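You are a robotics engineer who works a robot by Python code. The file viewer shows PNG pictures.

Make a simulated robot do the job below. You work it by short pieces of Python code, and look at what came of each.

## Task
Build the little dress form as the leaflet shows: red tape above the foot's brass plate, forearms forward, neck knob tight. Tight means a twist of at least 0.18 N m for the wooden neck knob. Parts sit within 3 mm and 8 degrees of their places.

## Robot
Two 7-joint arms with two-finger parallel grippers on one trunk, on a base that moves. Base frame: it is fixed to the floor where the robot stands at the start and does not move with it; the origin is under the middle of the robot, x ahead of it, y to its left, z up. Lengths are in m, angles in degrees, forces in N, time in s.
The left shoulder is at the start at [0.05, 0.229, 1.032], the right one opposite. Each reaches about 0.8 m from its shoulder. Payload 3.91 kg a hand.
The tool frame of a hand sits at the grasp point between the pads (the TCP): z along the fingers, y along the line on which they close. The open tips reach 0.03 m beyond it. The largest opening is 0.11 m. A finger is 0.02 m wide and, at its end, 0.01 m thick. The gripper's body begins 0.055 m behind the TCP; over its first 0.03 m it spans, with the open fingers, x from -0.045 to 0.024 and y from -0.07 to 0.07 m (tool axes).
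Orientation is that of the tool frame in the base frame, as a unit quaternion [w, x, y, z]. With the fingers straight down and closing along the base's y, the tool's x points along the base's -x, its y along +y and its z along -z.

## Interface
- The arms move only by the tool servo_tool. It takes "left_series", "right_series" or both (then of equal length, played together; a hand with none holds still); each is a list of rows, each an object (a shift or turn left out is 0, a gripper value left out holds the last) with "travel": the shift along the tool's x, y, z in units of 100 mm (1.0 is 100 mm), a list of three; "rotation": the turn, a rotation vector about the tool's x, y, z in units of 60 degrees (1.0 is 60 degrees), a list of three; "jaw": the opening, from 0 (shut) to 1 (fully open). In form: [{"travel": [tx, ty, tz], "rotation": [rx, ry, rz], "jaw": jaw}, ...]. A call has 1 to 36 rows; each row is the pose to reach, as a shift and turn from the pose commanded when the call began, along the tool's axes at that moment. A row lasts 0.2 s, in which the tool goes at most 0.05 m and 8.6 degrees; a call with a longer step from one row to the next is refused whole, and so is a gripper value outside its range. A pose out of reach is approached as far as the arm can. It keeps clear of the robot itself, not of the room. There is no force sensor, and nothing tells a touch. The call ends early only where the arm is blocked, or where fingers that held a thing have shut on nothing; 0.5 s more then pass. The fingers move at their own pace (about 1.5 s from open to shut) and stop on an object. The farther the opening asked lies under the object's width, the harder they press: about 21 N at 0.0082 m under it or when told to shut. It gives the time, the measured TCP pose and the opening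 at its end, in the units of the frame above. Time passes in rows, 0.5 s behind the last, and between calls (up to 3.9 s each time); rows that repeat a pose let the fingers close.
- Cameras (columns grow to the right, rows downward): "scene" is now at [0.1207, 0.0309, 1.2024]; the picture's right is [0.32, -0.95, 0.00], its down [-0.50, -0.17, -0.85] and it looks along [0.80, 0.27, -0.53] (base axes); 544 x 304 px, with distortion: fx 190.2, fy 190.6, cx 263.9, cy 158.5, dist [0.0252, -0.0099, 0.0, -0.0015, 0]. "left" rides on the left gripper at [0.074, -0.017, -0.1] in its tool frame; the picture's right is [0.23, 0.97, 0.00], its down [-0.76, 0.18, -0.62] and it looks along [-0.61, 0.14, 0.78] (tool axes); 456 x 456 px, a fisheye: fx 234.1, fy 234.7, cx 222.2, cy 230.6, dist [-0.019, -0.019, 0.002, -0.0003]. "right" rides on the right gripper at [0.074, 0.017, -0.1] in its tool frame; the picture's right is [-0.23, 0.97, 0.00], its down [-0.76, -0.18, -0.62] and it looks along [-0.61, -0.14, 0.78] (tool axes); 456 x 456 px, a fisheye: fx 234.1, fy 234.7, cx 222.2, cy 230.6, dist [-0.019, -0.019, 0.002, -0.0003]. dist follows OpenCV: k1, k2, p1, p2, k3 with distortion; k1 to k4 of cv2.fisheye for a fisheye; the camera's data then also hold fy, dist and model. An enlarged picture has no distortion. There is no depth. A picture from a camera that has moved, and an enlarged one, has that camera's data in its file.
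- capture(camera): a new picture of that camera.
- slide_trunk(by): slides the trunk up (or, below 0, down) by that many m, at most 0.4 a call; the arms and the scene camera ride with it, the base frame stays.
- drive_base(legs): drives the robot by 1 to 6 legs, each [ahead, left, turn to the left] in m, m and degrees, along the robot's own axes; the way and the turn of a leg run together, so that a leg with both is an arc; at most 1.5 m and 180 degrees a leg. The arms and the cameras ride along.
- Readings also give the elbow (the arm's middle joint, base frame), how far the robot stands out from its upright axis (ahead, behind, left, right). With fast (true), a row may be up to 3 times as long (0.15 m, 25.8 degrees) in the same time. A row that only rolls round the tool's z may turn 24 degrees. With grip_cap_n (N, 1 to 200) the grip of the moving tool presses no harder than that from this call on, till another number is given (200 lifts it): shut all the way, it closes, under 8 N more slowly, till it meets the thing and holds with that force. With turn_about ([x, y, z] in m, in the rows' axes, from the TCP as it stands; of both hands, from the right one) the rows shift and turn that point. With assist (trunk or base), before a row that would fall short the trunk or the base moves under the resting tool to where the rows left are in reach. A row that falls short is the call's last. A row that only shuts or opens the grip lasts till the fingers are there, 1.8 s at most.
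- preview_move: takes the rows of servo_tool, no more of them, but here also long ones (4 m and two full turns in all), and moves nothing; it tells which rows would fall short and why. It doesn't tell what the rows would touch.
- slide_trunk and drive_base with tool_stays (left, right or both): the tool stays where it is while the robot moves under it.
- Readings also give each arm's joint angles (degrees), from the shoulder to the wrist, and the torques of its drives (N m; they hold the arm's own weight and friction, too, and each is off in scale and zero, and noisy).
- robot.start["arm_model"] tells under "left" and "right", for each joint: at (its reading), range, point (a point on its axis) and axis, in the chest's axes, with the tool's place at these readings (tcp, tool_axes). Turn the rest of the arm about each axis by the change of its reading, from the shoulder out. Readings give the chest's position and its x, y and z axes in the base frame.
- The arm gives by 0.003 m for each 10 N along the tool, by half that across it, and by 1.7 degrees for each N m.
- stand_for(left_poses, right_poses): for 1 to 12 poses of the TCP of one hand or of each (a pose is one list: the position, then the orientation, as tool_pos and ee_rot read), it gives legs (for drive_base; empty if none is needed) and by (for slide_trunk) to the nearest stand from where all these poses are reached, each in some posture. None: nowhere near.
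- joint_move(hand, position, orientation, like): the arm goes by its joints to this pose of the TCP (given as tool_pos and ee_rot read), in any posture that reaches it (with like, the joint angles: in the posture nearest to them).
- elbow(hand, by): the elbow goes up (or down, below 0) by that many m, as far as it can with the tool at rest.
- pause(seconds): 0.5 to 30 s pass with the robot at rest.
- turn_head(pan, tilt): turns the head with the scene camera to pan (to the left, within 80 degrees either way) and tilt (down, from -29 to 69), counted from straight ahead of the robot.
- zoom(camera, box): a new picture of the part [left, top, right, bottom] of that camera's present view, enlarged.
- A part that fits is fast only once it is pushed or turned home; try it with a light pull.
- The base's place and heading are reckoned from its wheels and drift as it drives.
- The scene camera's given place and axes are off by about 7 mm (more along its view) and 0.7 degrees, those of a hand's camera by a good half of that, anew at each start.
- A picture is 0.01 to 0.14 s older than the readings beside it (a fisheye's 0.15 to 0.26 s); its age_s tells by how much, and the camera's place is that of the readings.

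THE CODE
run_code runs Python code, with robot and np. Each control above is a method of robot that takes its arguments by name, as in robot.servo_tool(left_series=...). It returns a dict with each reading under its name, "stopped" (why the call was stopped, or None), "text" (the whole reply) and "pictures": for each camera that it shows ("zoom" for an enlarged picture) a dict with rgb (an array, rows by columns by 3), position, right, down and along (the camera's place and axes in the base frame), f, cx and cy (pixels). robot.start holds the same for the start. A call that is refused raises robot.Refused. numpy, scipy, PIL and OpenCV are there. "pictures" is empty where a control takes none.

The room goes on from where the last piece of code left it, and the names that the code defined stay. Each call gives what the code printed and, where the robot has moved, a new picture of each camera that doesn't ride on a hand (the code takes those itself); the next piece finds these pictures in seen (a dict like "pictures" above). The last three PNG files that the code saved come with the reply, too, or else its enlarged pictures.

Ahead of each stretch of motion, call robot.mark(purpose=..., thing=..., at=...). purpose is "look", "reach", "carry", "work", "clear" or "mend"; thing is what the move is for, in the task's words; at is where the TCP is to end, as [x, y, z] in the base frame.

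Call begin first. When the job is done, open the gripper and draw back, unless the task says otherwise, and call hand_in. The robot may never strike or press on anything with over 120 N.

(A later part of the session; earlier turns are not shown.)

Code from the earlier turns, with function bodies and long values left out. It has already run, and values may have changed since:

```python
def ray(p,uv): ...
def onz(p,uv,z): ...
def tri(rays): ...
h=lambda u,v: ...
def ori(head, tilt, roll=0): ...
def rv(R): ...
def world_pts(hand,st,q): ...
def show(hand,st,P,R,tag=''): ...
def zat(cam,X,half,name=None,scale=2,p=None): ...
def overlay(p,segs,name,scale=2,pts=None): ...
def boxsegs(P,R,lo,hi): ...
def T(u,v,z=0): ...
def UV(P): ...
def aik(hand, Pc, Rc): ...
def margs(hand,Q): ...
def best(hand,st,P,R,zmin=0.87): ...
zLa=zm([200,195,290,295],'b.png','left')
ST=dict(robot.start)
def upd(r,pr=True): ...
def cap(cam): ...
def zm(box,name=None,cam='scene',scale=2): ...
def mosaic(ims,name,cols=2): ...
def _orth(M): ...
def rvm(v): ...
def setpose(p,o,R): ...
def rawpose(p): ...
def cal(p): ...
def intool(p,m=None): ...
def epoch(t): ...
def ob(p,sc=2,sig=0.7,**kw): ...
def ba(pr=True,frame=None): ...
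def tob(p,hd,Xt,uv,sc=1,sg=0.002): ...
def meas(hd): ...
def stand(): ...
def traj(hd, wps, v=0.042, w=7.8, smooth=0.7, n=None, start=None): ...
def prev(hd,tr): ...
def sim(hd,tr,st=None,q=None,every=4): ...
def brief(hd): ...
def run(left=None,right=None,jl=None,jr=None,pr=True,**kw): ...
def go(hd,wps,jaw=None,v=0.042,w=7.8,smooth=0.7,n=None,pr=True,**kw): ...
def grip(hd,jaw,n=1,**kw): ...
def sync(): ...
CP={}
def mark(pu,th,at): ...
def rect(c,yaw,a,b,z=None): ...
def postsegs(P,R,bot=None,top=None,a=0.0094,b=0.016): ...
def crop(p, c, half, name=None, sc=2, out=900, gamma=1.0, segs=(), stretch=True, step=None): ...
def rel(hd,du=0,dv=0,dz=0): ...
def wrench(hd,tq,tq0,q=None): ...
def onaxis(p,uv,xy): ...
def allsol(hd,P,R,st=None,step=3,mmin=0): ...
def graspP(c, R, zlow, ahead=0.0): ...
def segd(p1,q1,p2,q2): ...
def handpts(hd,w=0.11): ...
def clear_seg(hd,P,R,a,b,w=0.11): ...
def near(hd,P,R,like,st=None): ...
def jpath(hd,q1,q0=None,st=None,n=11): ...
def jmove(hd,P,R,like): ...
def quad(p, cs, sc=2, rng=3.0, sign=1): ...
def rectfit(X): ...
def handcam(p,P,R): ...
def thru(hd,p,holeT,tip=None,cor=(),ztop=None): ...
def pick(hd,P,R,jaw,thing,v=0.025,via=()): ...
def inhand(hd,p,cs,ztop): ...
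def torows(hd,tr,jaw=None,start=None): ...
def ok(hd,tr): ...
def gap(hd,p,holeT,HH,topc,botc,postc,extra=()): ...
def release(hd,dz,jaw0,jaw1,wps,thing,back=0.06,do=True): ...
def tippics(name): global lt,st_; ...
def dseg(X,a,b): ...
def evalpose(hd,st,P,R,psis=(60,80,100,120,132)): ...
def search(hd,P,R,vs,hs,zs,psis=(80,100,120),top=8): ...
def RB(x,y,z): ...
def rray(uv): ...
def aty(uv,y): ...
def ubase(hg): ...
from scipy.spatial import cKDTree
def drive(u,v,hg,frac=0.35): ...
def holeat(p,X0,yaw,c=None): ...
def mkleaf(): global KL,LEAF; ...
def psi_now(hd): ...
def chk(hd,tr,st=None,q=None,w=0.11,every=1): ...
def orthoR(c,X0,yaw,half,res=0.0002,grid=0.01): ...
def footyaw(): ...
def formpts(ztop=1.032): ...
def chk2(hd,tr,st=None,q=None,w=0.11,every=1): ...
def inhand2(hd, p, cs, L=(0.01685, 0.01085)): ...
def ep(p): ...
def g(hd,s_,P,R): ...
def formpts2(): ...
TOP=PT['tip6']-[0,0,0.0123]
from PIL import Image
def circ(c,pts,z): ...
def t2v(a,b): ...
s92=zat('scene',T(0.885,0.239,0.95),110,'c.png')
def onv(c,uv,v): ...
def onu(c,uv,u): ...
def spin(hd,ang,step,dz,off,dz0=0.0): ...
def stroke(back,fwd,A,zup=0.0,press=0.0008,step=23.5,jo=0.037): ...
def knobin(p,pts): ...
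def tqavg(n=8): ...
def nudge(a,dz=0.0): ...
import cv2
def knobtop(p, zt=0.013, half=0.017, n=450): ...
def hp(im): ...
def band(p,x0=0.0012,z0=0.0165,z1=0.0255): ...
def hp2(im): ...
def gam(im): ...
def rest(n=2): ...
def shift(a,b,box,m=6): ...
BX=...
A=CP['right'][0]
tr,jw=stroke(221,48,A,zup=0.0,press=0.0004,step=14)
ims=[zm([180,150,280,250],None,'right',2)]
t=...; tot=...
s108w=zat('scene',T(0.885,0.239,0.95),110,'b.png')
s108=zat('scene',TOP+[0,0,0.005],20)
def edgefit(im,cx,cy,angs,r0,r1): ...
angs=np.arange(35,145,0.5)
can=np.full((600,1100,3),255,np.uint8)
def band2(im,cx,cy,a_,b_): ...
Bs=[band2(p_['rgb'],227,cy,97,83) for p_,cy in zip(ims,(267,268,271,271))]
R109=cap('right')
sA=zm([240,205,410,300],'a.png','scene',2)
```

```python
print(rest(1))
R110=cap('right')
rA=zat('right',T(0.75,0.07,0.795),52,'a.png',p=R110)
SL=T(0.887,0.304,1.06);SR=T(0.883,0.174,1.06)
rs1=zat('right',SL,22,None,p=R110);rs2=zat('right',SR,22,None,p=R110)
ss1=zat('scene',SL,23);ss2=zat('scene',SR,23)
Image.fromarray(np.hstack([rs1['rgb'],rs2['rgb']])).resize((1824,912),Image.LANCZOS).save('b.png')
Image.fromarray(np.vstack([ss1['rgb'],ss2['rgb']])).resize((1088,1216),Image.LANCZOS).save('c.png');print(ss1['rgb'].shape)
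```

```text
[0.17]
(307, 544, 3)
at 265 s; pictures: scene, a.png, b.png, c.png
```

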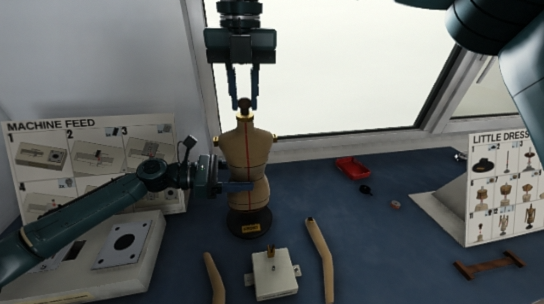

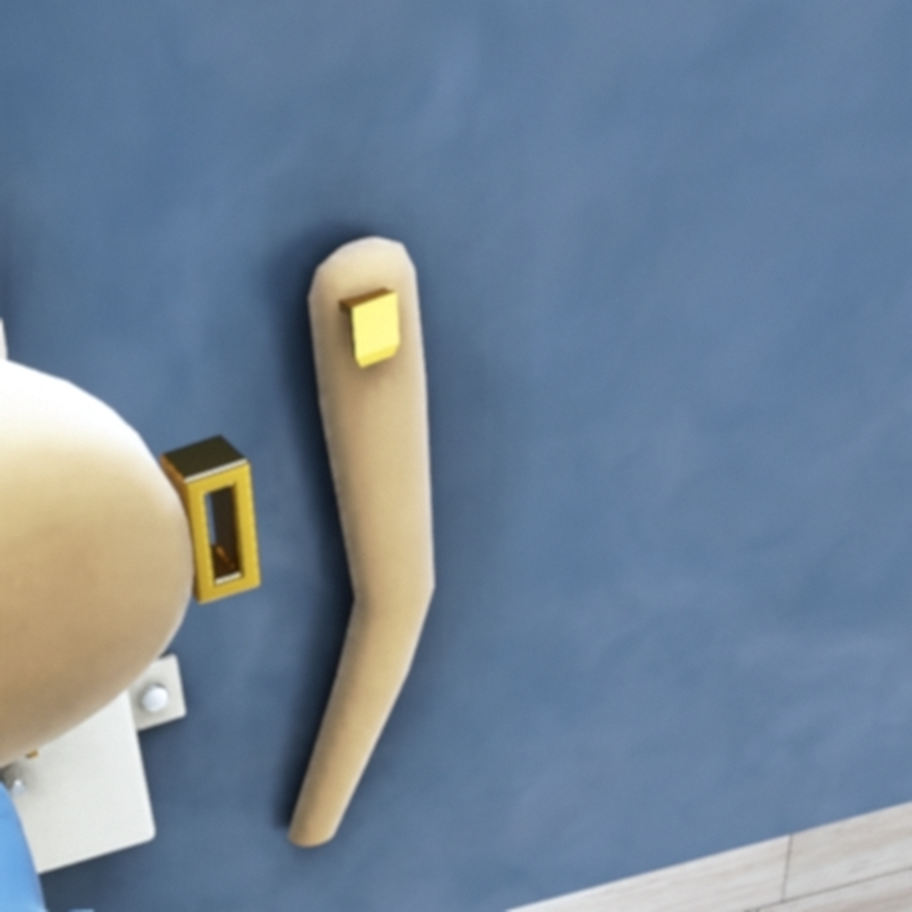

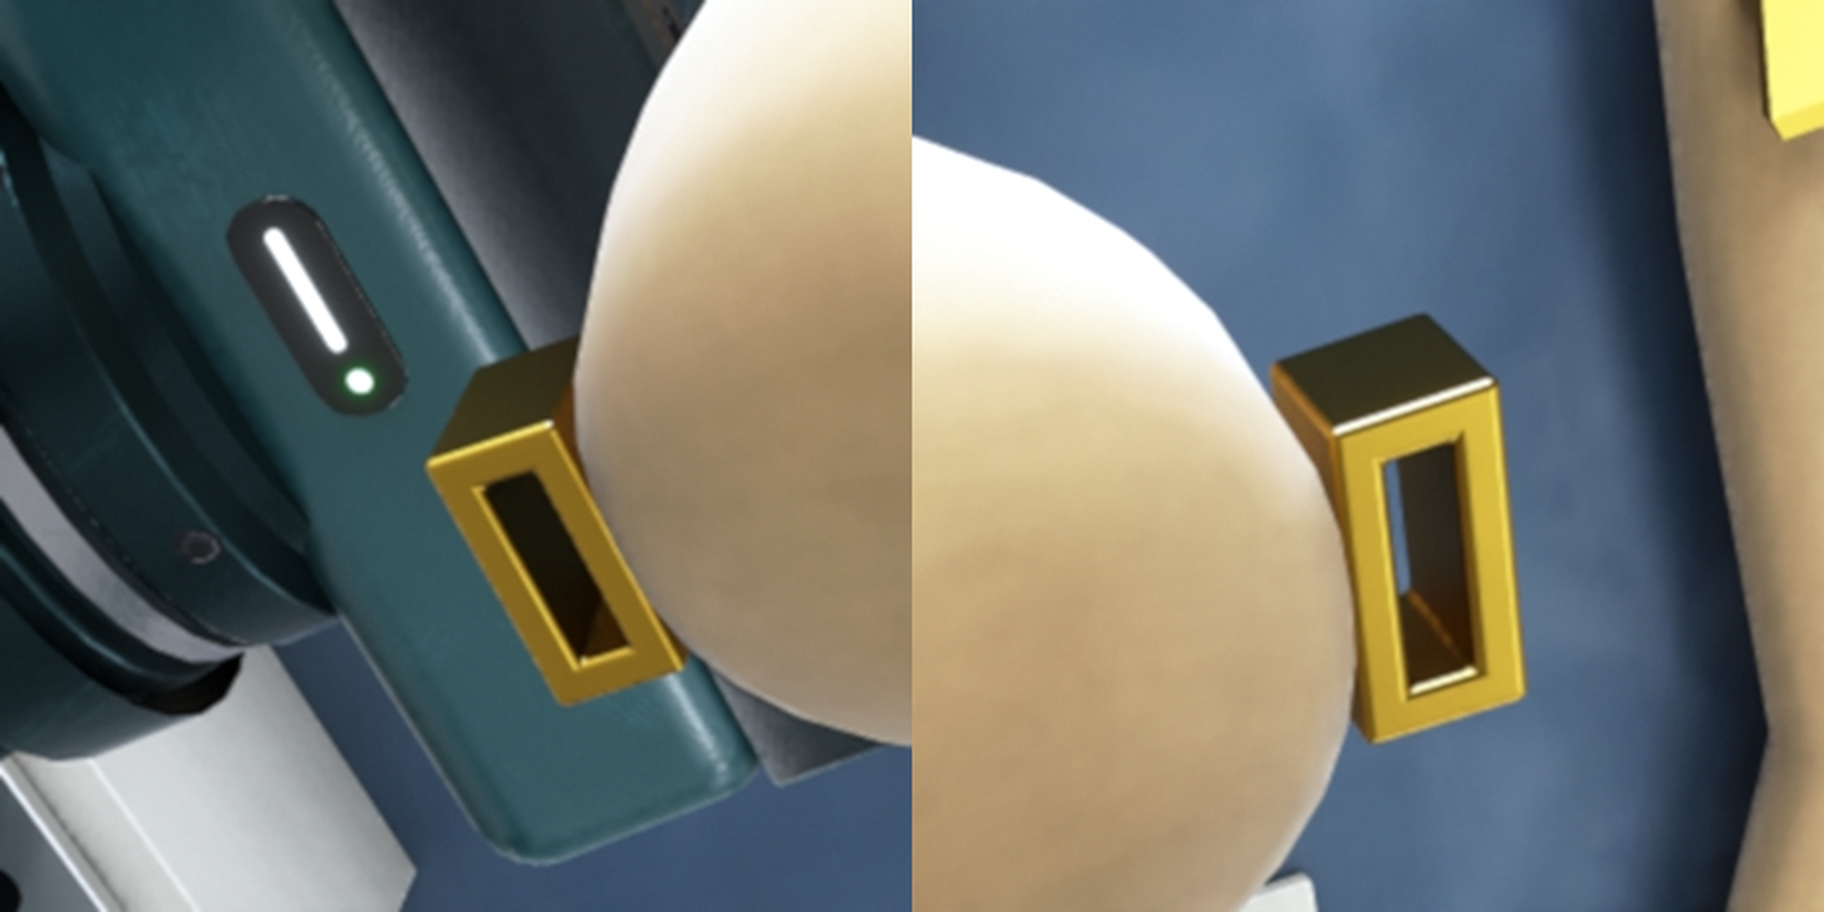

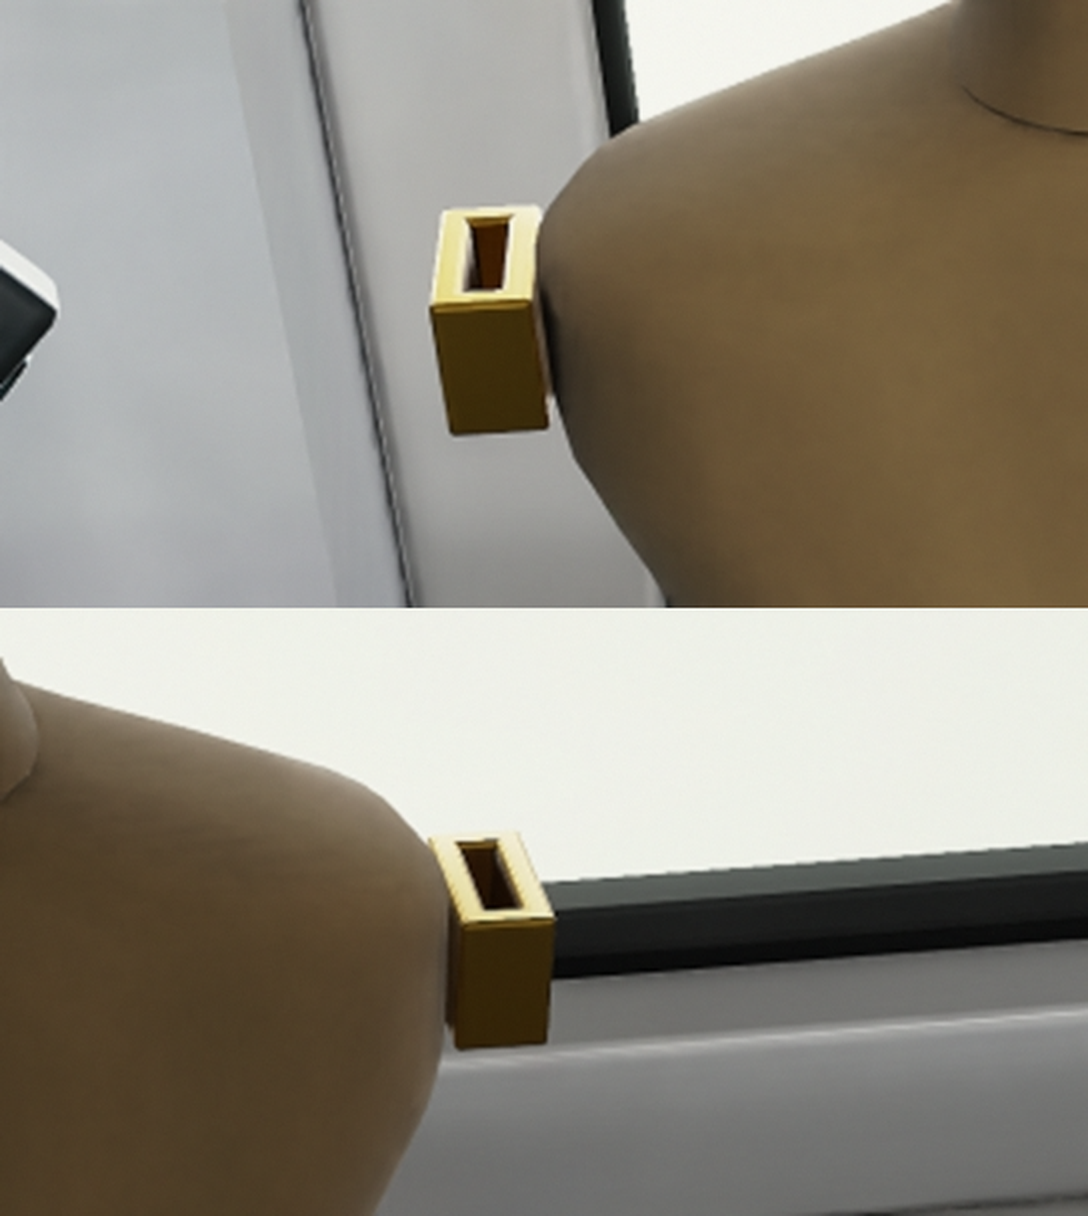

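```python
k=614/608
def tv(pa,a,pb,b): return tri([ray(cal(pa),h(*a)),ray(cal(pb),h(*b))])
# corners: back-left, back-right, front-right, front-left
XL=[tv(rs1,a,ss1,(b[0],b[1]*k)) for a,b in zip([(427,463),(553,424),(684,669),(562,707)],[(441,209),(541,205),(534,301),(430,305)])]
XR=[tv(rs2,(a[0]-912,a[1]),ss2,(b[0],(b[1]-608)*k)) for a,b in zip([(1333,432),(1498,380),(1526,697),(1372,744)],[(430,835),(519,831),(555,917),(461,921)])]
for X in (XL,XR):
    Y=np.array([x[0] for x in X]);print([round(x[1][0]*1000,2) for x in X]);hc,hy_,la,lb=rectfit(Y);print(UV(hc),hy_,la,lb,Y[:,2])
SL=np.mean([x[0] for x in XL],0);SR=np.mean([x[0] for x in XR],0)
print('line yaw',np.degrees(np.arctan2(*(SL-SR)[[1,0]])),np.linalg.norm(SL-SR))
c=cal(rs2);print('slot',rectfit(np.array([onz(c,h(a[0]-912,a[1]),SR[2]) for a in [(1384,463),(1457,441),(1476,667),(1410,688)]])))
# arm A
HK=[tv(rA,a,sA,b) for a,b in zip([(351,305),(396,291),(400,343),(357,357)],[(435,85),(461,82),(473,108),(446,112)])]
Y=np.array([x[0] for x in HK]);print([round(x[1][0]*1000,2) for x in HK],[UV(y) for y in Y],rectfit(Y))
c=cal(rA)
for nm,a,b,z in (('top',(340,245),(402,243),0.793),('sh',(309,298),(418,285),0.793),('mid',(324,430),(430,418),0.792),('elb',(355,600),(435,588),0.790),('f',(338,665),(408,676),0.789),('hand',(289,832),(335,835),0.787)):
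    p1=onz(c,h(*a),z);p2=onz(c,h(*b),z);print(nm,UV((p1+p2)/2),np.linalg.norm(p1-p2))
print('elbow',[UV(tv(rA,a,sA,b)[0]) for a,b in (((355,600),(527,347)),((435,588),(586,328)))])
```

```text
[0.02, 0.29, 0.39, 0.16]
[0.8849 0.3035 1.0624] 10.206725757258 0.01760043042138973 0.00877257161720318 [1.0624 1.0624 1.0624 1.0626]
[0.17, 0.19, 0.2, 0.03]
[0.882  0.175  1.0621] 9.556819278866438 0.017494720503135785 0.00866964919939838 [1.0619 1.0618 1.0622 1.0624]
line yaw 100.10105632644863 0.12854845099626594
slot (array([0.83  , 0.346 , 1.0621]), np.float64(9.767295052470564), np.float64(0.012640006339823975), np.float64(0.003720519694834732))
[0.27, 0.07, 0.08, 0.19] [array([0.8341, 0.0778, 0.8159]), array([0.8336, 0.0657, 0.8163]), array([0.8194, 0.0656, 0.8169]), array([0.8197, 0.0777, 0.8164])] (array([0.7962, 0.2337, 0.8164]), np.float64(10.848412286867577), np.float64(0.014298805182043486), np.float64(0.012104826635188767))
top [0.8421 0.0641 0.793 ] 0.018248513911414507
sh [0.83  0.067 0.793] 0.032158415798198114
mid [0.7895 0.065  0.792 ] 0.033126041268767704
elb [0.7295 0.0617 0.79  ] 0.0268830866051764
f [0.7026 0.0701 0.789 ] 0.026833110276823398
hand [0.64   0.0962 0.787 ] 0.018545193981505136
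elbow [array([0.7308, 0.0738, 0.7879]), array([0.7303, 0.0509, 0.7965])]
at 265 s; pictures: none, as the robot has not moved
```

```python
eu,ev,ez=T(1,0,0),T(0,1,0),np.array([0,0,1.])
def yawv(a): return np.array([np.cos(np.radians(a)),np.sin(np.radians(a)),0])
def rot(ax,a): return rvm(np.array(ax)/np.linalg.norm(ax)*np.radians(a))
print(rot(ez,90).round(2))
# arm model in its own frame (F,H,U), origin at the top outer edge of the hook
AX=np.array([[-0.005,-0.022,0.0],[-0.007,-0.0225,-0.045],[-0.011,-0.024,-0.104],[-0.002,-0.025,-0.131],[0.024,-0.028,-0.197]]);AR=np.array([0.015,0.016,0.013,0.013,0.009])
def armpts(O,M):
    s=np.linspace(0,4,41);C=np.stack([np.interp(s,range(5),AX[:,i]) for i in range(3)],1);r=np.interp(s,range(5),AR);a=np.linspace(0,2*np.pi,12,endpoint=False)
    X=(C[:,None]+r[:,None,None]*np.stack([np.cos(a),np.sin(a),0*a],1)[None]).reshape(-1,3)
    X=np.vstack([X,[[-0.005,-0.022,0.013],[0.006,0,0],[-0.006,0,0],[0.005,-0.001,-0.018],[-0.005,-0.001,-0.018]]]);return O+X@M.T
OA=T(0.8339,0.0717,0.8161);MA=np.c_[yawv(100.85),ez,yawv(10.85)]
MAf=np.c_[-yawv(10.1),-yawv(100.1),ez];OAf=SL+0.003*ez+0.0015*MAf[:,1]
RgA=ori(14.4,10);gpt=T(0.757,0.0632,0.7925);PgA=graspP(gpt,RgA,0.003,ahead=-0.008);print('pick',UV(PgA),RgA.T@(gpt-PgA))
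RrA=ori(-79.9,18);rpt=OAf+MAf@[-0.006,-0.022,-0.022];PrA=rpt-RrA@[0,0,0.016];print('place',UV(PrA))
def carry(P,R,O0,M0,O1,M1): D=M1@M0.T;return O1+D@(P-O0),D@R
MAh=rot(eu,-32)@MAf;OAh=T(0.725,0.33,1.08);print('U at handover',UV(MAh[:,2]))
PgH,RgH=carry(PgA,RgA,OA,MA,OAh,MAh);PrH,RrH=carry(PrA,RrA,OAf,MAf,OAh,MAh)
print(UV(PgH),UV(RgH[:,2]),UV(PrH),UV(RrH[:,2]))
Hr=handpts('right',0.03)@RgH.T+PgH;Hl=handpts('left',0.06)@RrH.T+PrH;print('hands',cKDTree(Hr).query(Hl)[0].min(),'arm low',armpts(OAh,MAh)[:,2].min())
P0,R0_=CP['right']
tR=traj('right',[(P0+[0,0,0.028],R0_,0.02),(T(0.82,0.13,1.18),ori(10,8)),(T(0.76,0.065,1.02),RgA),(PgA-RgA[:,2]*0.05,RgA)])
q=chk2('right',tR,w=0.06,every=2)
tR2=traj('right',[(PgA+[0,0,0.06],RgA,0.03),(T(0.75,0.13,0.97),rvm(0.45*rv(RgH@RgA.T))@RgA),(PgH,RgH)],start=(PgA,RgA))
chk2('right',tR2,q=q,w=0.03,every=2)
for P_,R_ in tR2:
    D=R_@RgA.T;X=np.array([UV(x) for x in armpts(P_+D@(OA-PgA),D@MA)]);print(X.min(0).round(3),X.max(0).round(3))
P0,R0_=CP['left']
tL=traj('left',[(P0-R0_[:,2]*0.085,R0_,0.03),(T(0.81,0.41,1.04),ori(-79,66)),(PrH-RrH[:,2]*0.07,RrH)])
q=chk2('left',tL,w=0.09,every=2)
tL2=traj('left',[(PrH,RrH),(PrA+0.03*ez+0.03*ev,RrA),(PrA,RrA)],start=tL[-1]);chk2('left',tL2,q=q,w=0.03,every=2)
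ok('right',tR+[(PgA,RgA)]+tR2);ok('left',tL+tL2)
```

```text
[[ 0. -1.  0.]
 [ 1.  0.  0.]
 [ 0.  0.  1.]]
pick [0.7533 0.063  0.8122] [0.0002 0.     0.02  ]
place [0.8915 0.3288 1.0587]
U at handover [0.     0.5299 0.848 ]
[0.7346 0.2905 1.0098] [ 0.0116  0.927  -0.3749] [0.7316 0.3491 1.06  ] [-0.007  -0.766  -0.6428]
hands 0.025786038797723544 arm low 0.8930440200201107
0 [0.885 0.239 1.162] [ 129.    7. -109.   63.  -50.   98.   56.] e 0.0 elb [0.68 0.02 1.3 ] arm 0.176 hand 0.03 leaf 0.518
2 [0.871 0.215 1.183] [ 132.   13. -107.   68.  -51.   99.   56.] e 0.0 elb [ 0.67 -0.    1.31] arm 0.201 hand 0.026 leaf 0.503
4 [0.831 0.148 1.18 ] [ 137.   29. -107.   89.  -55.   95.   57.] e 0.0 elb [ 0.63 -0.09  1.31] arm 0.224 hand 0.068 leaf 0.439
6 [0.801 0.11  1.13 ] [ 136.   41. -107.  106.  -61.   90.   60.] e 0.0 elb [ 0.61 -0.14  1.28] arm 0.211 hand 0.073 leaf 0.389
8 [0.776 0.082 1.061] [ 132.   51. -109.  121.  -69.   85.   62.] e 0.0 elb [ 0.6  -0.18  1.24] arm 0.2 hand 0.099 leaf 0.347
10 [0.757 0.065 0.989] [ 124.   57. -113.  130.  -81.   79.   65.] e 0.0 elb [ 0.59 -0.2   1.2 ] arm 0.175 hand 0.107 leaf 0.323
12 [0.749 0.063 0.911] [ 113.   58. -117.  134.  -96.   73.   70.] e 0.0 elb [ 0.6  -0.21  1.17] arm 0.153 hand 0.114 leaf 0.316
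14 [0.745 0.063 0.861] [ 103.   58. -118.  134. -107.   70.   73.] e 0.0 elb [ 0.61 -0.21  1.14] arm 0.153 hand 0.118 leaf 0.313
0 [0.753 0.063 0.823] [  97.   56. -119.  130. -113.   66.   74.] e 0.0 elb [ 0.62 -0.2   1.12] arm 0.146 hand 0.111 leaf 0.312
2 [0.753 0.067 0.875] [ 101.   59. -113.  133. -105.   71.   70.] e 0.0 elb [ 0.61 -0.21  1.13] arm 0.15 hand 0.113 leaf 0.316
4 [0.752 0.088 0.908] [ 102.   64. -108.  137. -105.   66.   59.] e 0.0 elb [ 0.58 -0.22  1.13] arm 0.17 hand 0.106 leaf 0.328
6 [0.751 0.11  0.94 ] [ 102.   68. -103.  140. -101.   59.   46.] e 0.0 elb [ 0.57 -0.23  1.13] arm 0.188 hand 0.106 leaf 0.336
8 [0.75  0.134 0.969] [101.  70. -98. 140. -96.  51.  32.] e 0.0 elb [ 0.56 -0.24  1.13] arm 0.197 hand 0.094 leaf 0.351
10 [0.746 0.176 0.981] [ 97.  66. -96. 140. -95.  41.  21.] e 0.0 elb [ 0.57 -0.23  1.12] arm 0.184 hand 0.07 leaf 0.358
12 [0.741 0.219 0.992] [ 92.  61. -94. 137. -91.  32.   7.] e 0.0 elb [ 0.6  -0.22  1.11] arm 0.161 hand 0.063 leaf 0.365
14 [0.737 0.263 1.003] [ 87.  54. -91. 133. -80.  26. -14.] e 0.0 elb [ 0.63 -0.19  1.1 ] arm 0.129 hand 0.042 leaf 0.38
16 [0.735 0.29  1.01 ] [ 81.  49. -86. 129. -72.  26. -31.] e 0.0 elb [ 0.65 -0.17  1.08] arm 0.104 hand 0.037 leaf 0.396
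[0.637 0.049 0.788] [0.847 0.107 0.827]
[0.637 0.049 0.816] [0.847 0.107 0.854]
[0.636 0.052 0.84 ] [0.847 0.107 0.881]
[0.634 0.061 0.852] [0.846 0.107 0.903]
[0.632 0.071 0.862] [0.843 0.126 0.926]
[0.633 0.082 0.872] [0.84  0.145 0.948]
[0.634 0.091 0.881] [0.834 0.163 0.97 ]
[0.637 0.096 0.89 ] [0.828 0.18  0.992]
[0.642 0.102 0.896] [0.82  0.2   1.011]
[0.646 0.116 0.896] [0.812 0.224 1.024]
[0.651 0.133 0.894] [0.803 0.248 1.034]
[0.658 0.151 0.893] [0.793 0.272 1.044]
[0.665 0.17  0.892] [0.783 0.295 1.054]
[0.673 0.19  0.892] [0.772 0.316 1.063]
[0.681 0.212 0.892] [0.76  0.337 1.071]
[0.689 0.234 0.893] [0.751 0.355 1.077]
[0.693 0.242 0.893] [0.75  0.361 1.08 ]
0 [0.885 0.27  0.957] [ 55.  37. -62.  92. 134. -43. 107.] e 0.0 elb [0.68 0.67 0.96] arm 0.116 hand 0.002 leaf 0.558
2 [0.885 0.325 0.965] [ 51.  43. -56.  94. 136. -50. 106.] e 0.0 elb [0.65 0.7  0.97] arm 0.166 hand 0.018 leaf 0.613
4 [0.853 0.373 0.999] [ 54.  54. -53. 104. 134. -53. 116.] e 0.0 elb [0.63 0.75 1.  ] arm 0.203 hand 0.045 leaf 0.661
6 [0.801 0.407 1.047] [ 62.  66. -52. 116. 130. -58. 130.] e 0.0 elb [0.59 0.78 1.05] arm 0.243 hand 0.069 leaf 0.694
8 [0.743 0.404 1.096] [ 77.  67. -52. 126. 126. -67. 151.] e 0.0 elb [0.6  0.78 1.09] arm 0.273 hand 0.104 leaf 0.696
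9 [0.732 0.403 1.105] [ 80.  67. -52. 127. 126. -69. 154.] e 0.0 elb [0.6  0.78 1.1 ] arm 0.281 hand 0.114 leaf 0.697
0 [0.732 0.393 1.097] [ 80.  66. -54. 128. 124. -68. 155.] e 0.0 elb [0.61 0.78 1.09] arm 0.269 hand 0.129 leaf 0.691
2 [0.747 0.351 1.064] [ 81.  57. -61. 127. 114. -65. 161.] e 0.0 elb [0.65 0.75 1.09] arm 0.215 hand 0.091 leaf 0.646
4 [0.817 0.354 1.075] [ 92.  45. -68. 109. 111. -81. 158.] e 0.0 elb [0.69 0.71 1.12] arm 0.192 hand 0.04 leaf 0.648
6 [0.883 0.354 1.083] [100.  33. -75.  88. 108. -93. 151.] e 0.0 elb [0.73 0.65 1.16] arm 0.179 hand 0.025 leaf 0.642
8 [0.891 0.329 1.059] [ 99.  28. -79.  86. 106. -90. 151.] e 0.0 elb [0.74 0.63 1.16] arm 0.141 hand 0.005 leaf 0.606
right 33 rows: every row is in reach
left 19 rows: every row is in reach
at 265 s; pictures: scene
```

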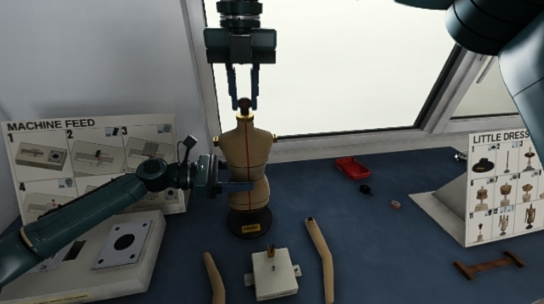

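```python
def pad(a,n): return a+[a[-1]]*(n-len(a))
PR,RR=CP['right'];PL,RL=CP['left']
c1=[(PR,RR)]+traj('right',[(PR+[0,0,0.03],RR,0.012)],smooth=0)
c2=[(PL,RL)]+traj('left',[(PL-RL[:,2]*0.08,RL,0.03)],smooth=0)
n=max(len(c1),len(c2));mark('clear','neck knob',c1[-1][0])
run(right=pad(c1,n),left=pad(c2,n),jr=0.056,jl=0.094)
tR=traj('right',[(T(0.82,0.13,1.18),ori(10,8)),(T(0.76,0.065,1.02),RgA),(PgA-RgA[:,2]*0.045,RgA)])
tL=traj('left',[(T(0.83,0.405,1.02),ori(-79,70)),(PrH-RrH[:,2]*0.075,RrH)],v=0.025)
n=max(len(tR),len(tL))+1;print(len(tR),len(tL));mark('reach','first arm',tR[-1][0])
run(right=pad(tR,n),left=pad(tL,n),jr=0.06,jl=0.06)
R111=cap('right');r111=zat('right',T(0.78,0.065,0.795),125,'a.png',p=R111)
s111=zat('scene',T(0.885,0.239,0.98),125,'b.png')
```

```text
t 266.4 left P [0.7999 0.5055 0.9659] err mm [-0.8 -2.  -0.7] rot [-0.17  0.   -0.13] w 0.0942
   q [53.1, 45.8, -59.1, 94.0, 141.3, -49.3, 102.4] elb [0.4953, 0.8274, 0.9807] chest [0.3339, 0.355, 1.1066]
   tq [14.72, 1.24, 8.21, 2.06, 0.72, 0.22, 0.04]
t 266.4 right P [0.8198 0.4095 1.1855] err mm [-0.7  0.6 -0.7] rot [-0.    0.11 -0.19] w 0.0561
   q [130.9, 5.9, -108.3, 58.5, -48.7, 101.1, 54.9] elb [0.6591, 0.1677, 1.3104] chest [0.3339, 0.355, 1.1066]
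   tq [13.32, 3.48, 3.61, -3.07, 0.14, 0.01, 0.05]
13 11
t 269.6 left P [0.6352 0.5414 1.1077] err mm [-2.1 -1.9 -0.6] rot [-0.14  0.03 -0.15] w 0.0601
   q [85.9, 68.9, -58.6, 127.4, 128.9, -67.5, 151.7] elb [0.4241, 0.8909, 1.1103] chest [0.3339, 0.3547, 1.107]
   tq [8.85, -0.12, 6.7, -0.85, 0.28, 0.85, -0.02]
t 269.6 right P [0.7195 0.2069 0.8582] err mm [ 1.1 -1.8  1.7] rot [-0.25  0.13  0.12] w 0.0604
   q [107.4, 56.4, -123.7, 132.8, -106.1, 66.7, 73.7] elb [0.6422, -0.0758, 1.1541] chest [0.3339, 0.3547, 1.107]
   tq [9.0, -0.08, 4.46, 0.78, -0.14, -0.04, 0.05]
at 270 s; pictures: scene, a.png, b.png
```

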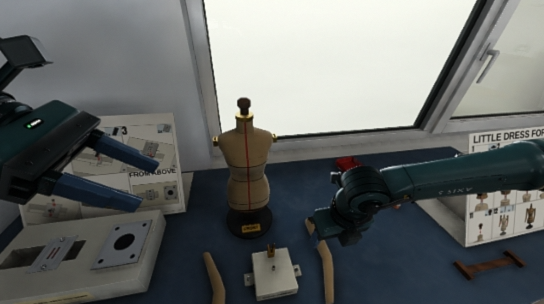

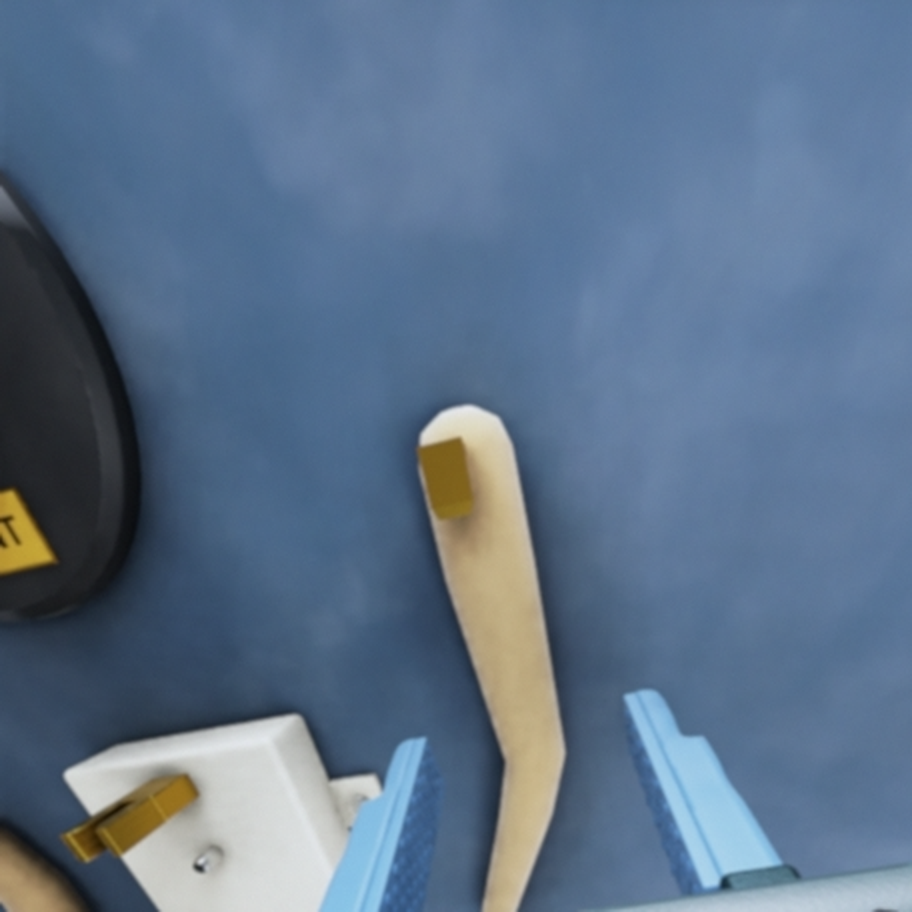

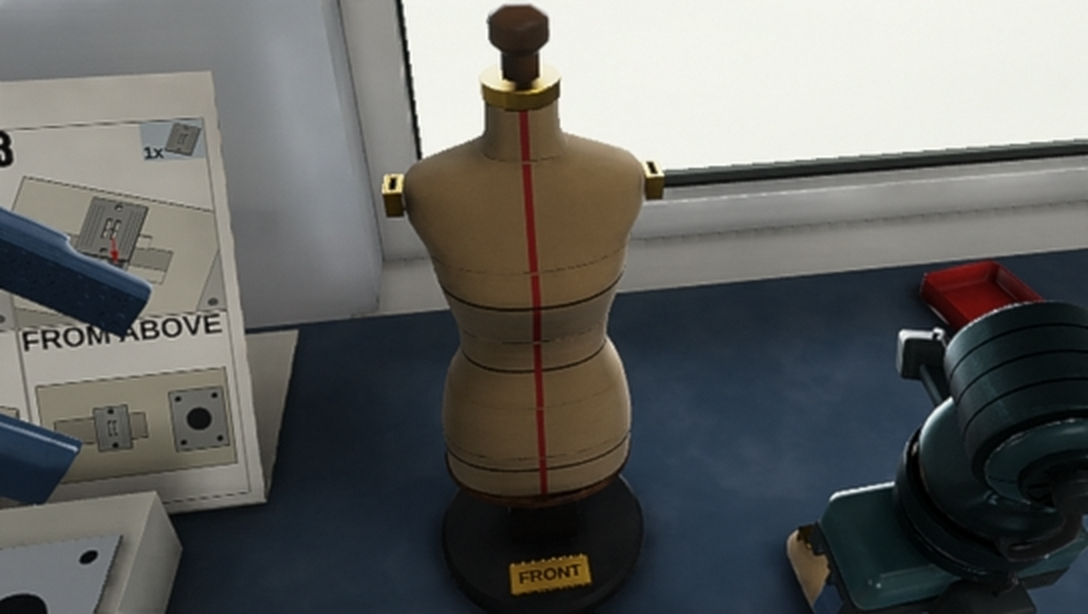

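```python
P,Rm=meas('right');Rm=_orth(Rm+CP['right'][1]);c=handcam(r111,P,Rm)
Lp=np.array([UV(onz(c,h(*uv),0.793)) for uv in [(428,500),(445,578),(475,668),(504,758)]]);Rp_=np.array([UV(onz(c,h(*uv),0.793)) for uv in [(513,447),(536,560),(552,660),(566,750)]])
print(Lp,Rp_,sep='\n');vc=(np.interp(0.757,Lp[::-1,0],Lp[::-1,1])+np.interp(0.757,Rp_[::-1,0],Rp_[::-1,1]))/2;print(vc,UV(P))
sl=(np.polyfit(Lp[1:,0],Lp[1:,1],1)[0],np.polyfit(Rp_[1:,0],Rp_[1:,1],1)[0]);print(np.degrees(sl))
r111h=zat('right',OA-0.008*eu,22,'a.png',p=R111)
print(rectfit(np.array([onz(c,h(*uv),0.8164) for uv in [(419,447),(462,437),(471,496),(431,504)]])))
```

```text
[[0.8231 0.0817 0.793 ]
 [0.8004 0.0819 0.793 ]
 [0.7692 0.0783 0.793 ]
 [0.7319 0.0744 0.793 ]]
[[0.8315 0.0528 0.793 ]
 [0.8004 0.0506 0.793 ]
 [0.7673 0.0499 0.793 ]
 [0.7314 0.0492 0.793 ]]
0.06336438679024095 [0.7462 0.0606 0.8582]
[6.1963 1.1931]
(array([0.7956, 0.2329, 0.8164]), np.float64(10.288999769672142), np.float64(0.012859934992618302), np.float64(0.011431375357257034))
at 270 s; pictures: a.png
```

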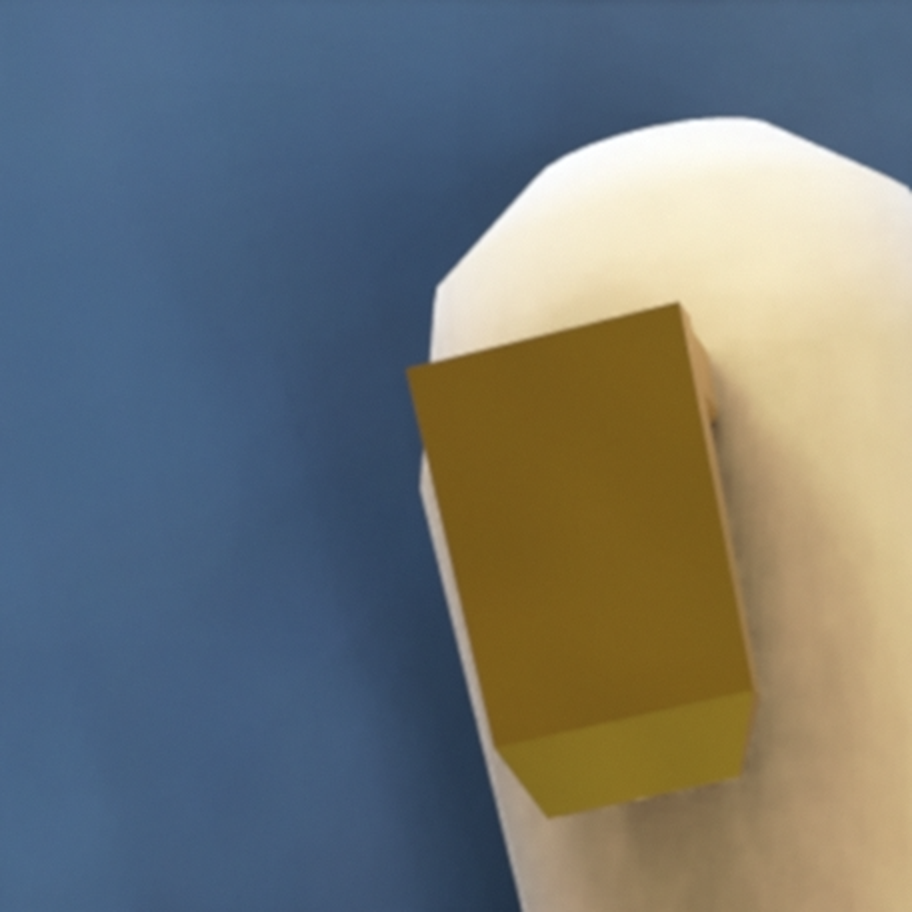

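```python
c=handcam(r111h,P,Rm);X=np.array([onz(c,h(*uv),0.8164) for uv in [(407,368),(680,302),(753,688),(495,748)]]);print(rectfit(X),[UV(x) for x in X],[UV(onz(c,h(*uv),0.8153)) for uv in ((548,819),(740,775))])
RgA=ori(15.0,10);PgA=graspP(T(0.757,0.0634,0.7925),RgA,0.003,ahead=-0.008)
r=pick('right',PgA,RgA,0.014,'first arm',v=0.018)
R112=cap('right');r112=zat('right',OA-0.008*eu,30,'a.png',p=R112)
L112=cap('left');l112=zat('left',T(0.79,0.065,0.80),40,'b.png',p=L112)
```

```text
(array([0.7952, 0.233 , 0.8164]), np.float64(11.79266489393465), np.float64(0.013995827027848564), np.float64(0.012014157048209743)) [array([0.8325, 0.0773, 0.8164]), array([0.8325, 0.0653, 0.8164]), array([0.8186, 0.0652, 0.8164]), array([0.8185, 0.0772, 0.8164])] [array([0.8154, 0.0757, 0.8153]), array([0.8155, 0.0666, 0.8153])]
t 271.7 right P [0.7249 0.2106 0.8113] err mm [-0.4 -1.3  0.1] rot [-0.18  0.14 -0.02] w 0.0256
   q [99.8, 53.3, -125.4, 128.5, -113.7, 62.4, 75.7] elb [0.656, -0.065, 1.1297] chest [0.3339, 0.3547, 1.107]
   tq [9.12, 1.08, 4.54, 1.43, -0.09, 0.0, 0.0]
at 272 s; pictures: scene, a.png, b.png
```

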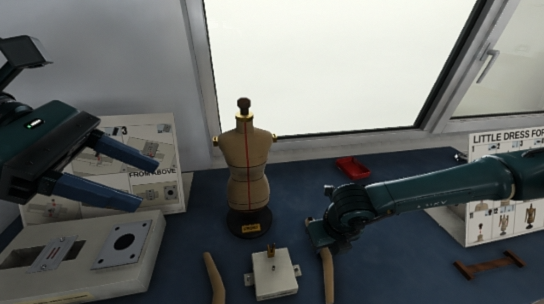

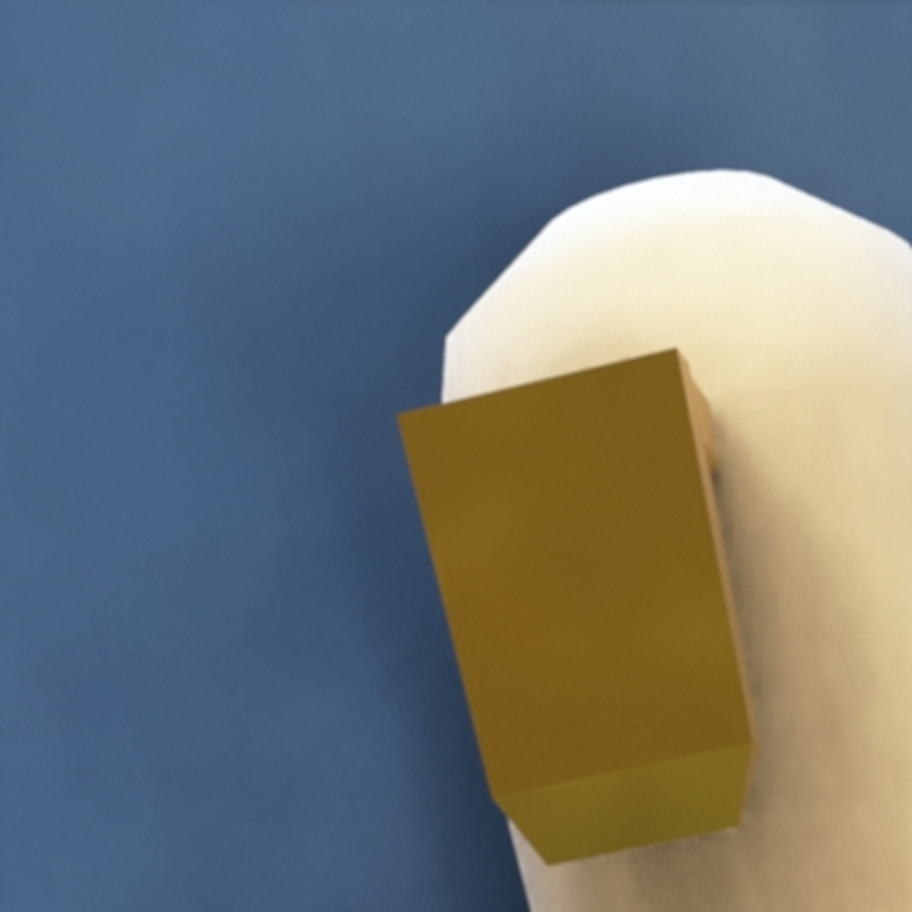

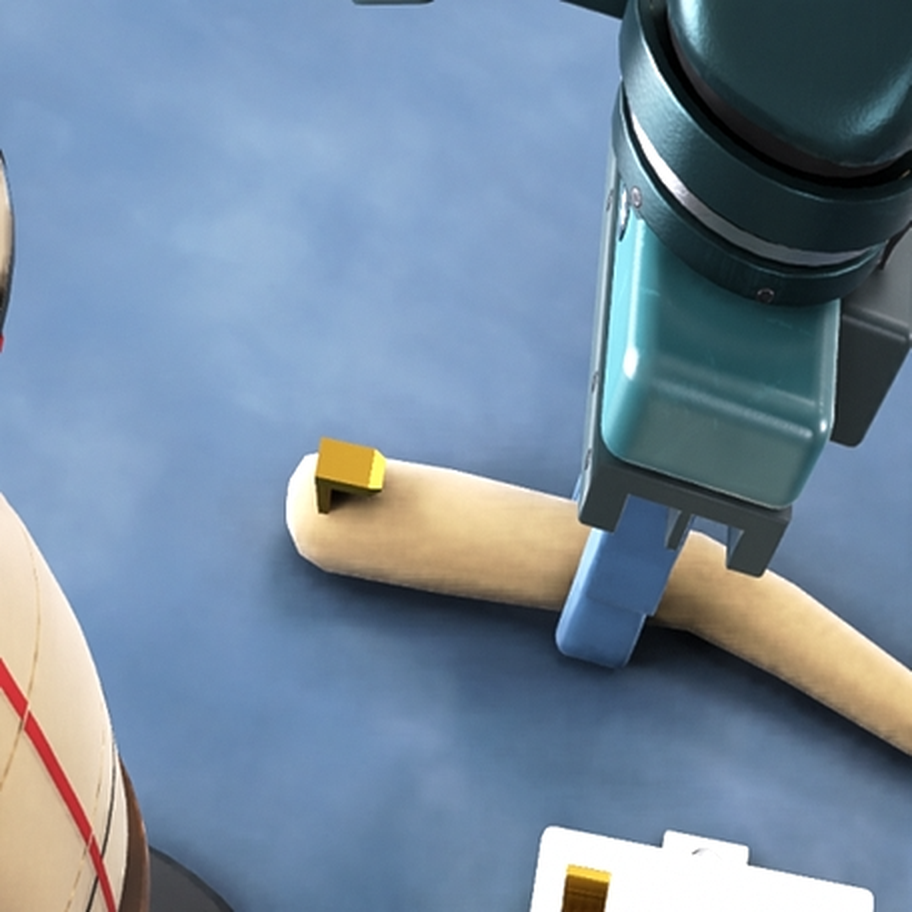

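```python
P,Rm=meas('right');Rm=_orth(Rm+CP['right'][1]);c=handcam(r112,P,Rm)
X=np.array([onz(c,h(*uv),0.8160) for uv in [(397,415),(678,348),(752,742),(492,798)]]);hc,hy_,la,lb=rectfit(X);print(hy_,la,lb)
OA=(X[0]+X[1])/2;MA=np.c_[yawv(hy_+90),ez,yawv(hy_)]
PgH,RgH=carry(P,CP['right'][1],OA,MA,OAh,MAh)
P0,R0_=CP['right']
tR2=traj('right',[(P0+[0,0,0.06],R0_,0.03),(T(0.75,0.13,0.97),rvm(0.5*rv(RgH@R0_.T))@R0_),(PgH,RgH)])
Hl=cKDTree(handpts('left',0.06)@CP['left'][1].T+CP['left'][0])
print([round(Hl.query(armpts(P_+R_@R0_.T@(OA-P),R_@R0_.T@MA))[0].min(),3) for P_,R_ in tR2[-6:]])
ok('right',tR2);mark('carry','first arm',PgH)
r=run(right=tR2+[tR2[-1]])
r113=zat('right',OAh-0.008*MAh[:,2],30,'a.png');l113=zat('left',OAh-0.008*MAh[:,2],60,'b.png');s113=zat('scene',OAh-0.03*MAh[:,2],110,'c.png')
```

```text
11.835500606318355 0.014069049092280291 0.012115123138667095
[np.float64(0.136), np.float64(0.107), np.float64(0.081), np.float64(0.058), np.float64(0.044), np.float64(0.04)]
right 17 rows: every row is in reach
t 275.7 right P [0.6603 0.4297 1.0106] err mm [-0.3 -1.   0.5] rot [-0.19 -0.21 -0.17] w 0.0256
   q [89.4, 48.8, -95.0, 129.4, -66.4, 20.7, -33.4] elb [0.6742, -0.0434, 1.105] chest [0.3339, 0.3546, 1.1072]
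   tq [9.95, 1.86, 5.55, 0.48, 0.22, -0.87, 0.08]
at 276 s; pictures: scene, a.png, b.png, c.png
```

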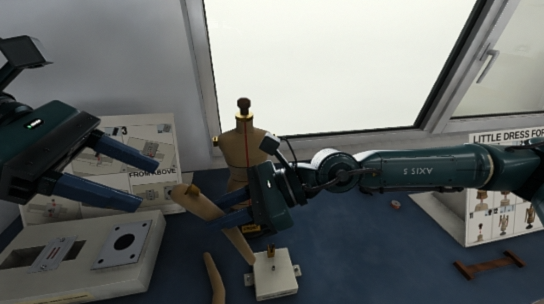

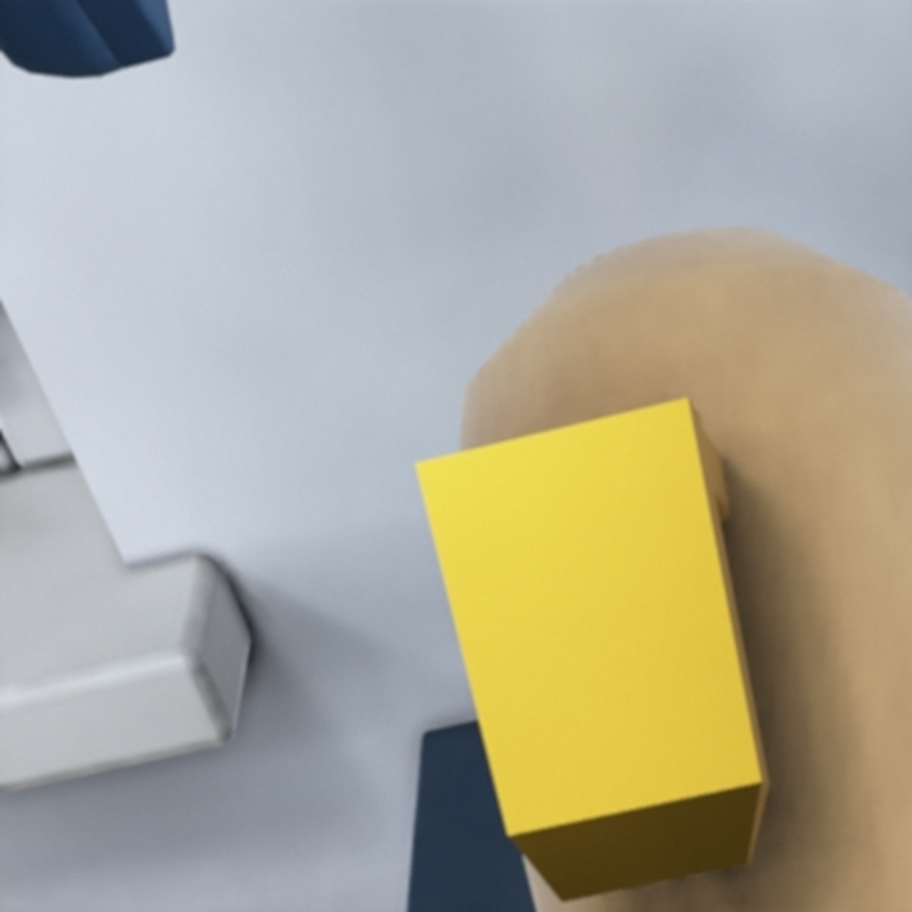

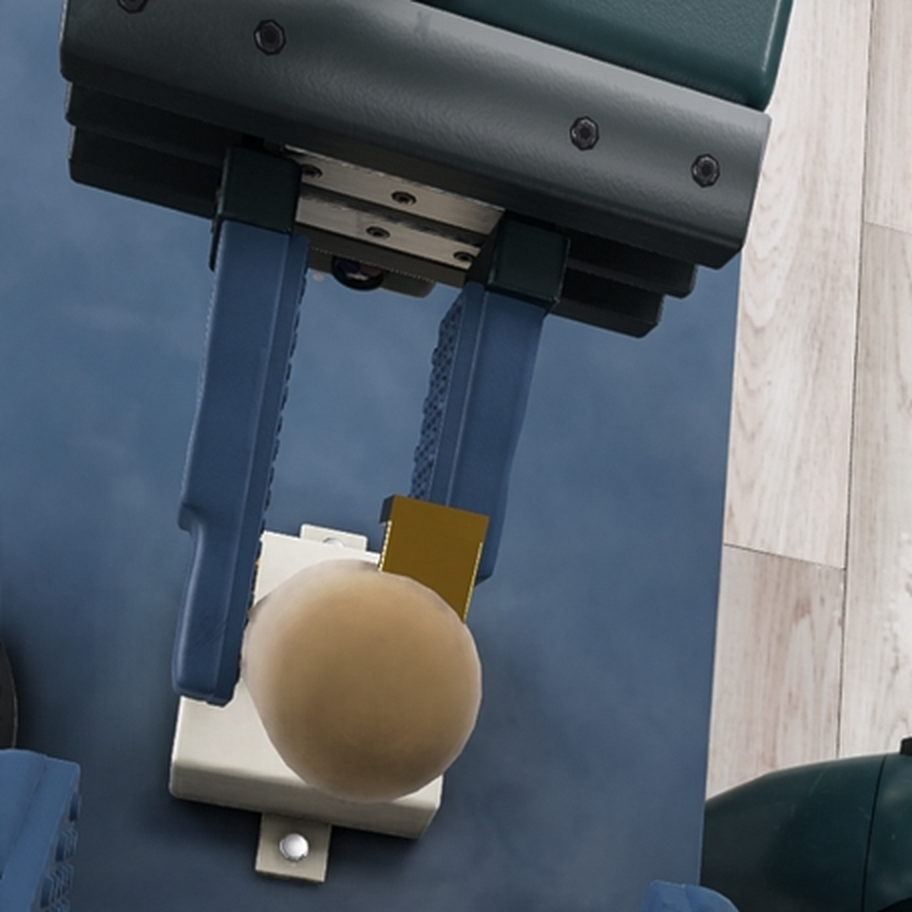

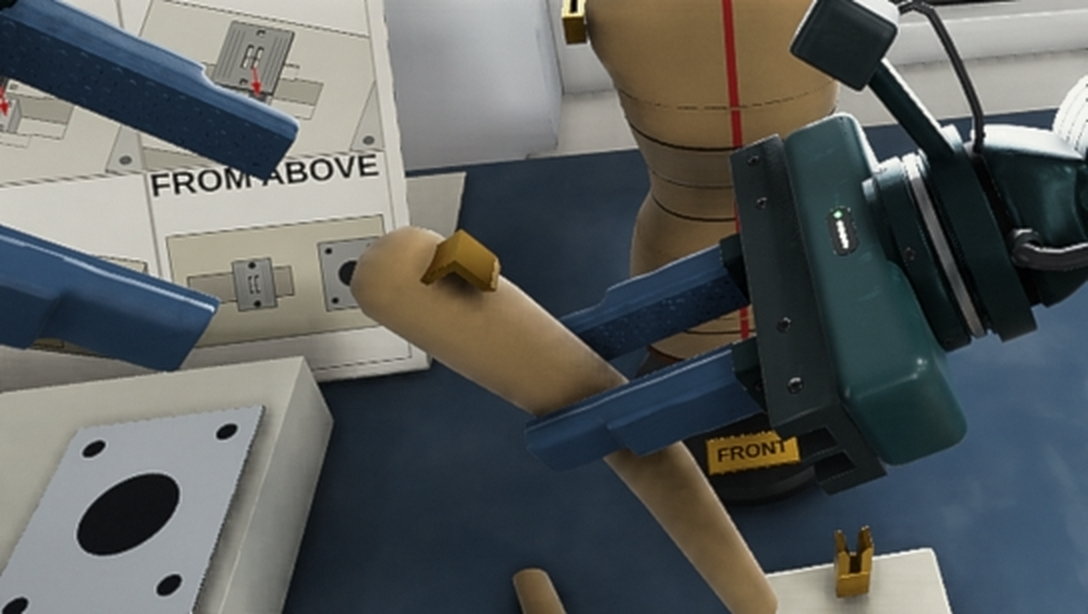

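```python
s113h=zat('scene',OAh-0.008*MAh[:,2]-0.008*MAh[:,1],36,'c.png')
```

```text
at 276 s; pictures: c.png
```

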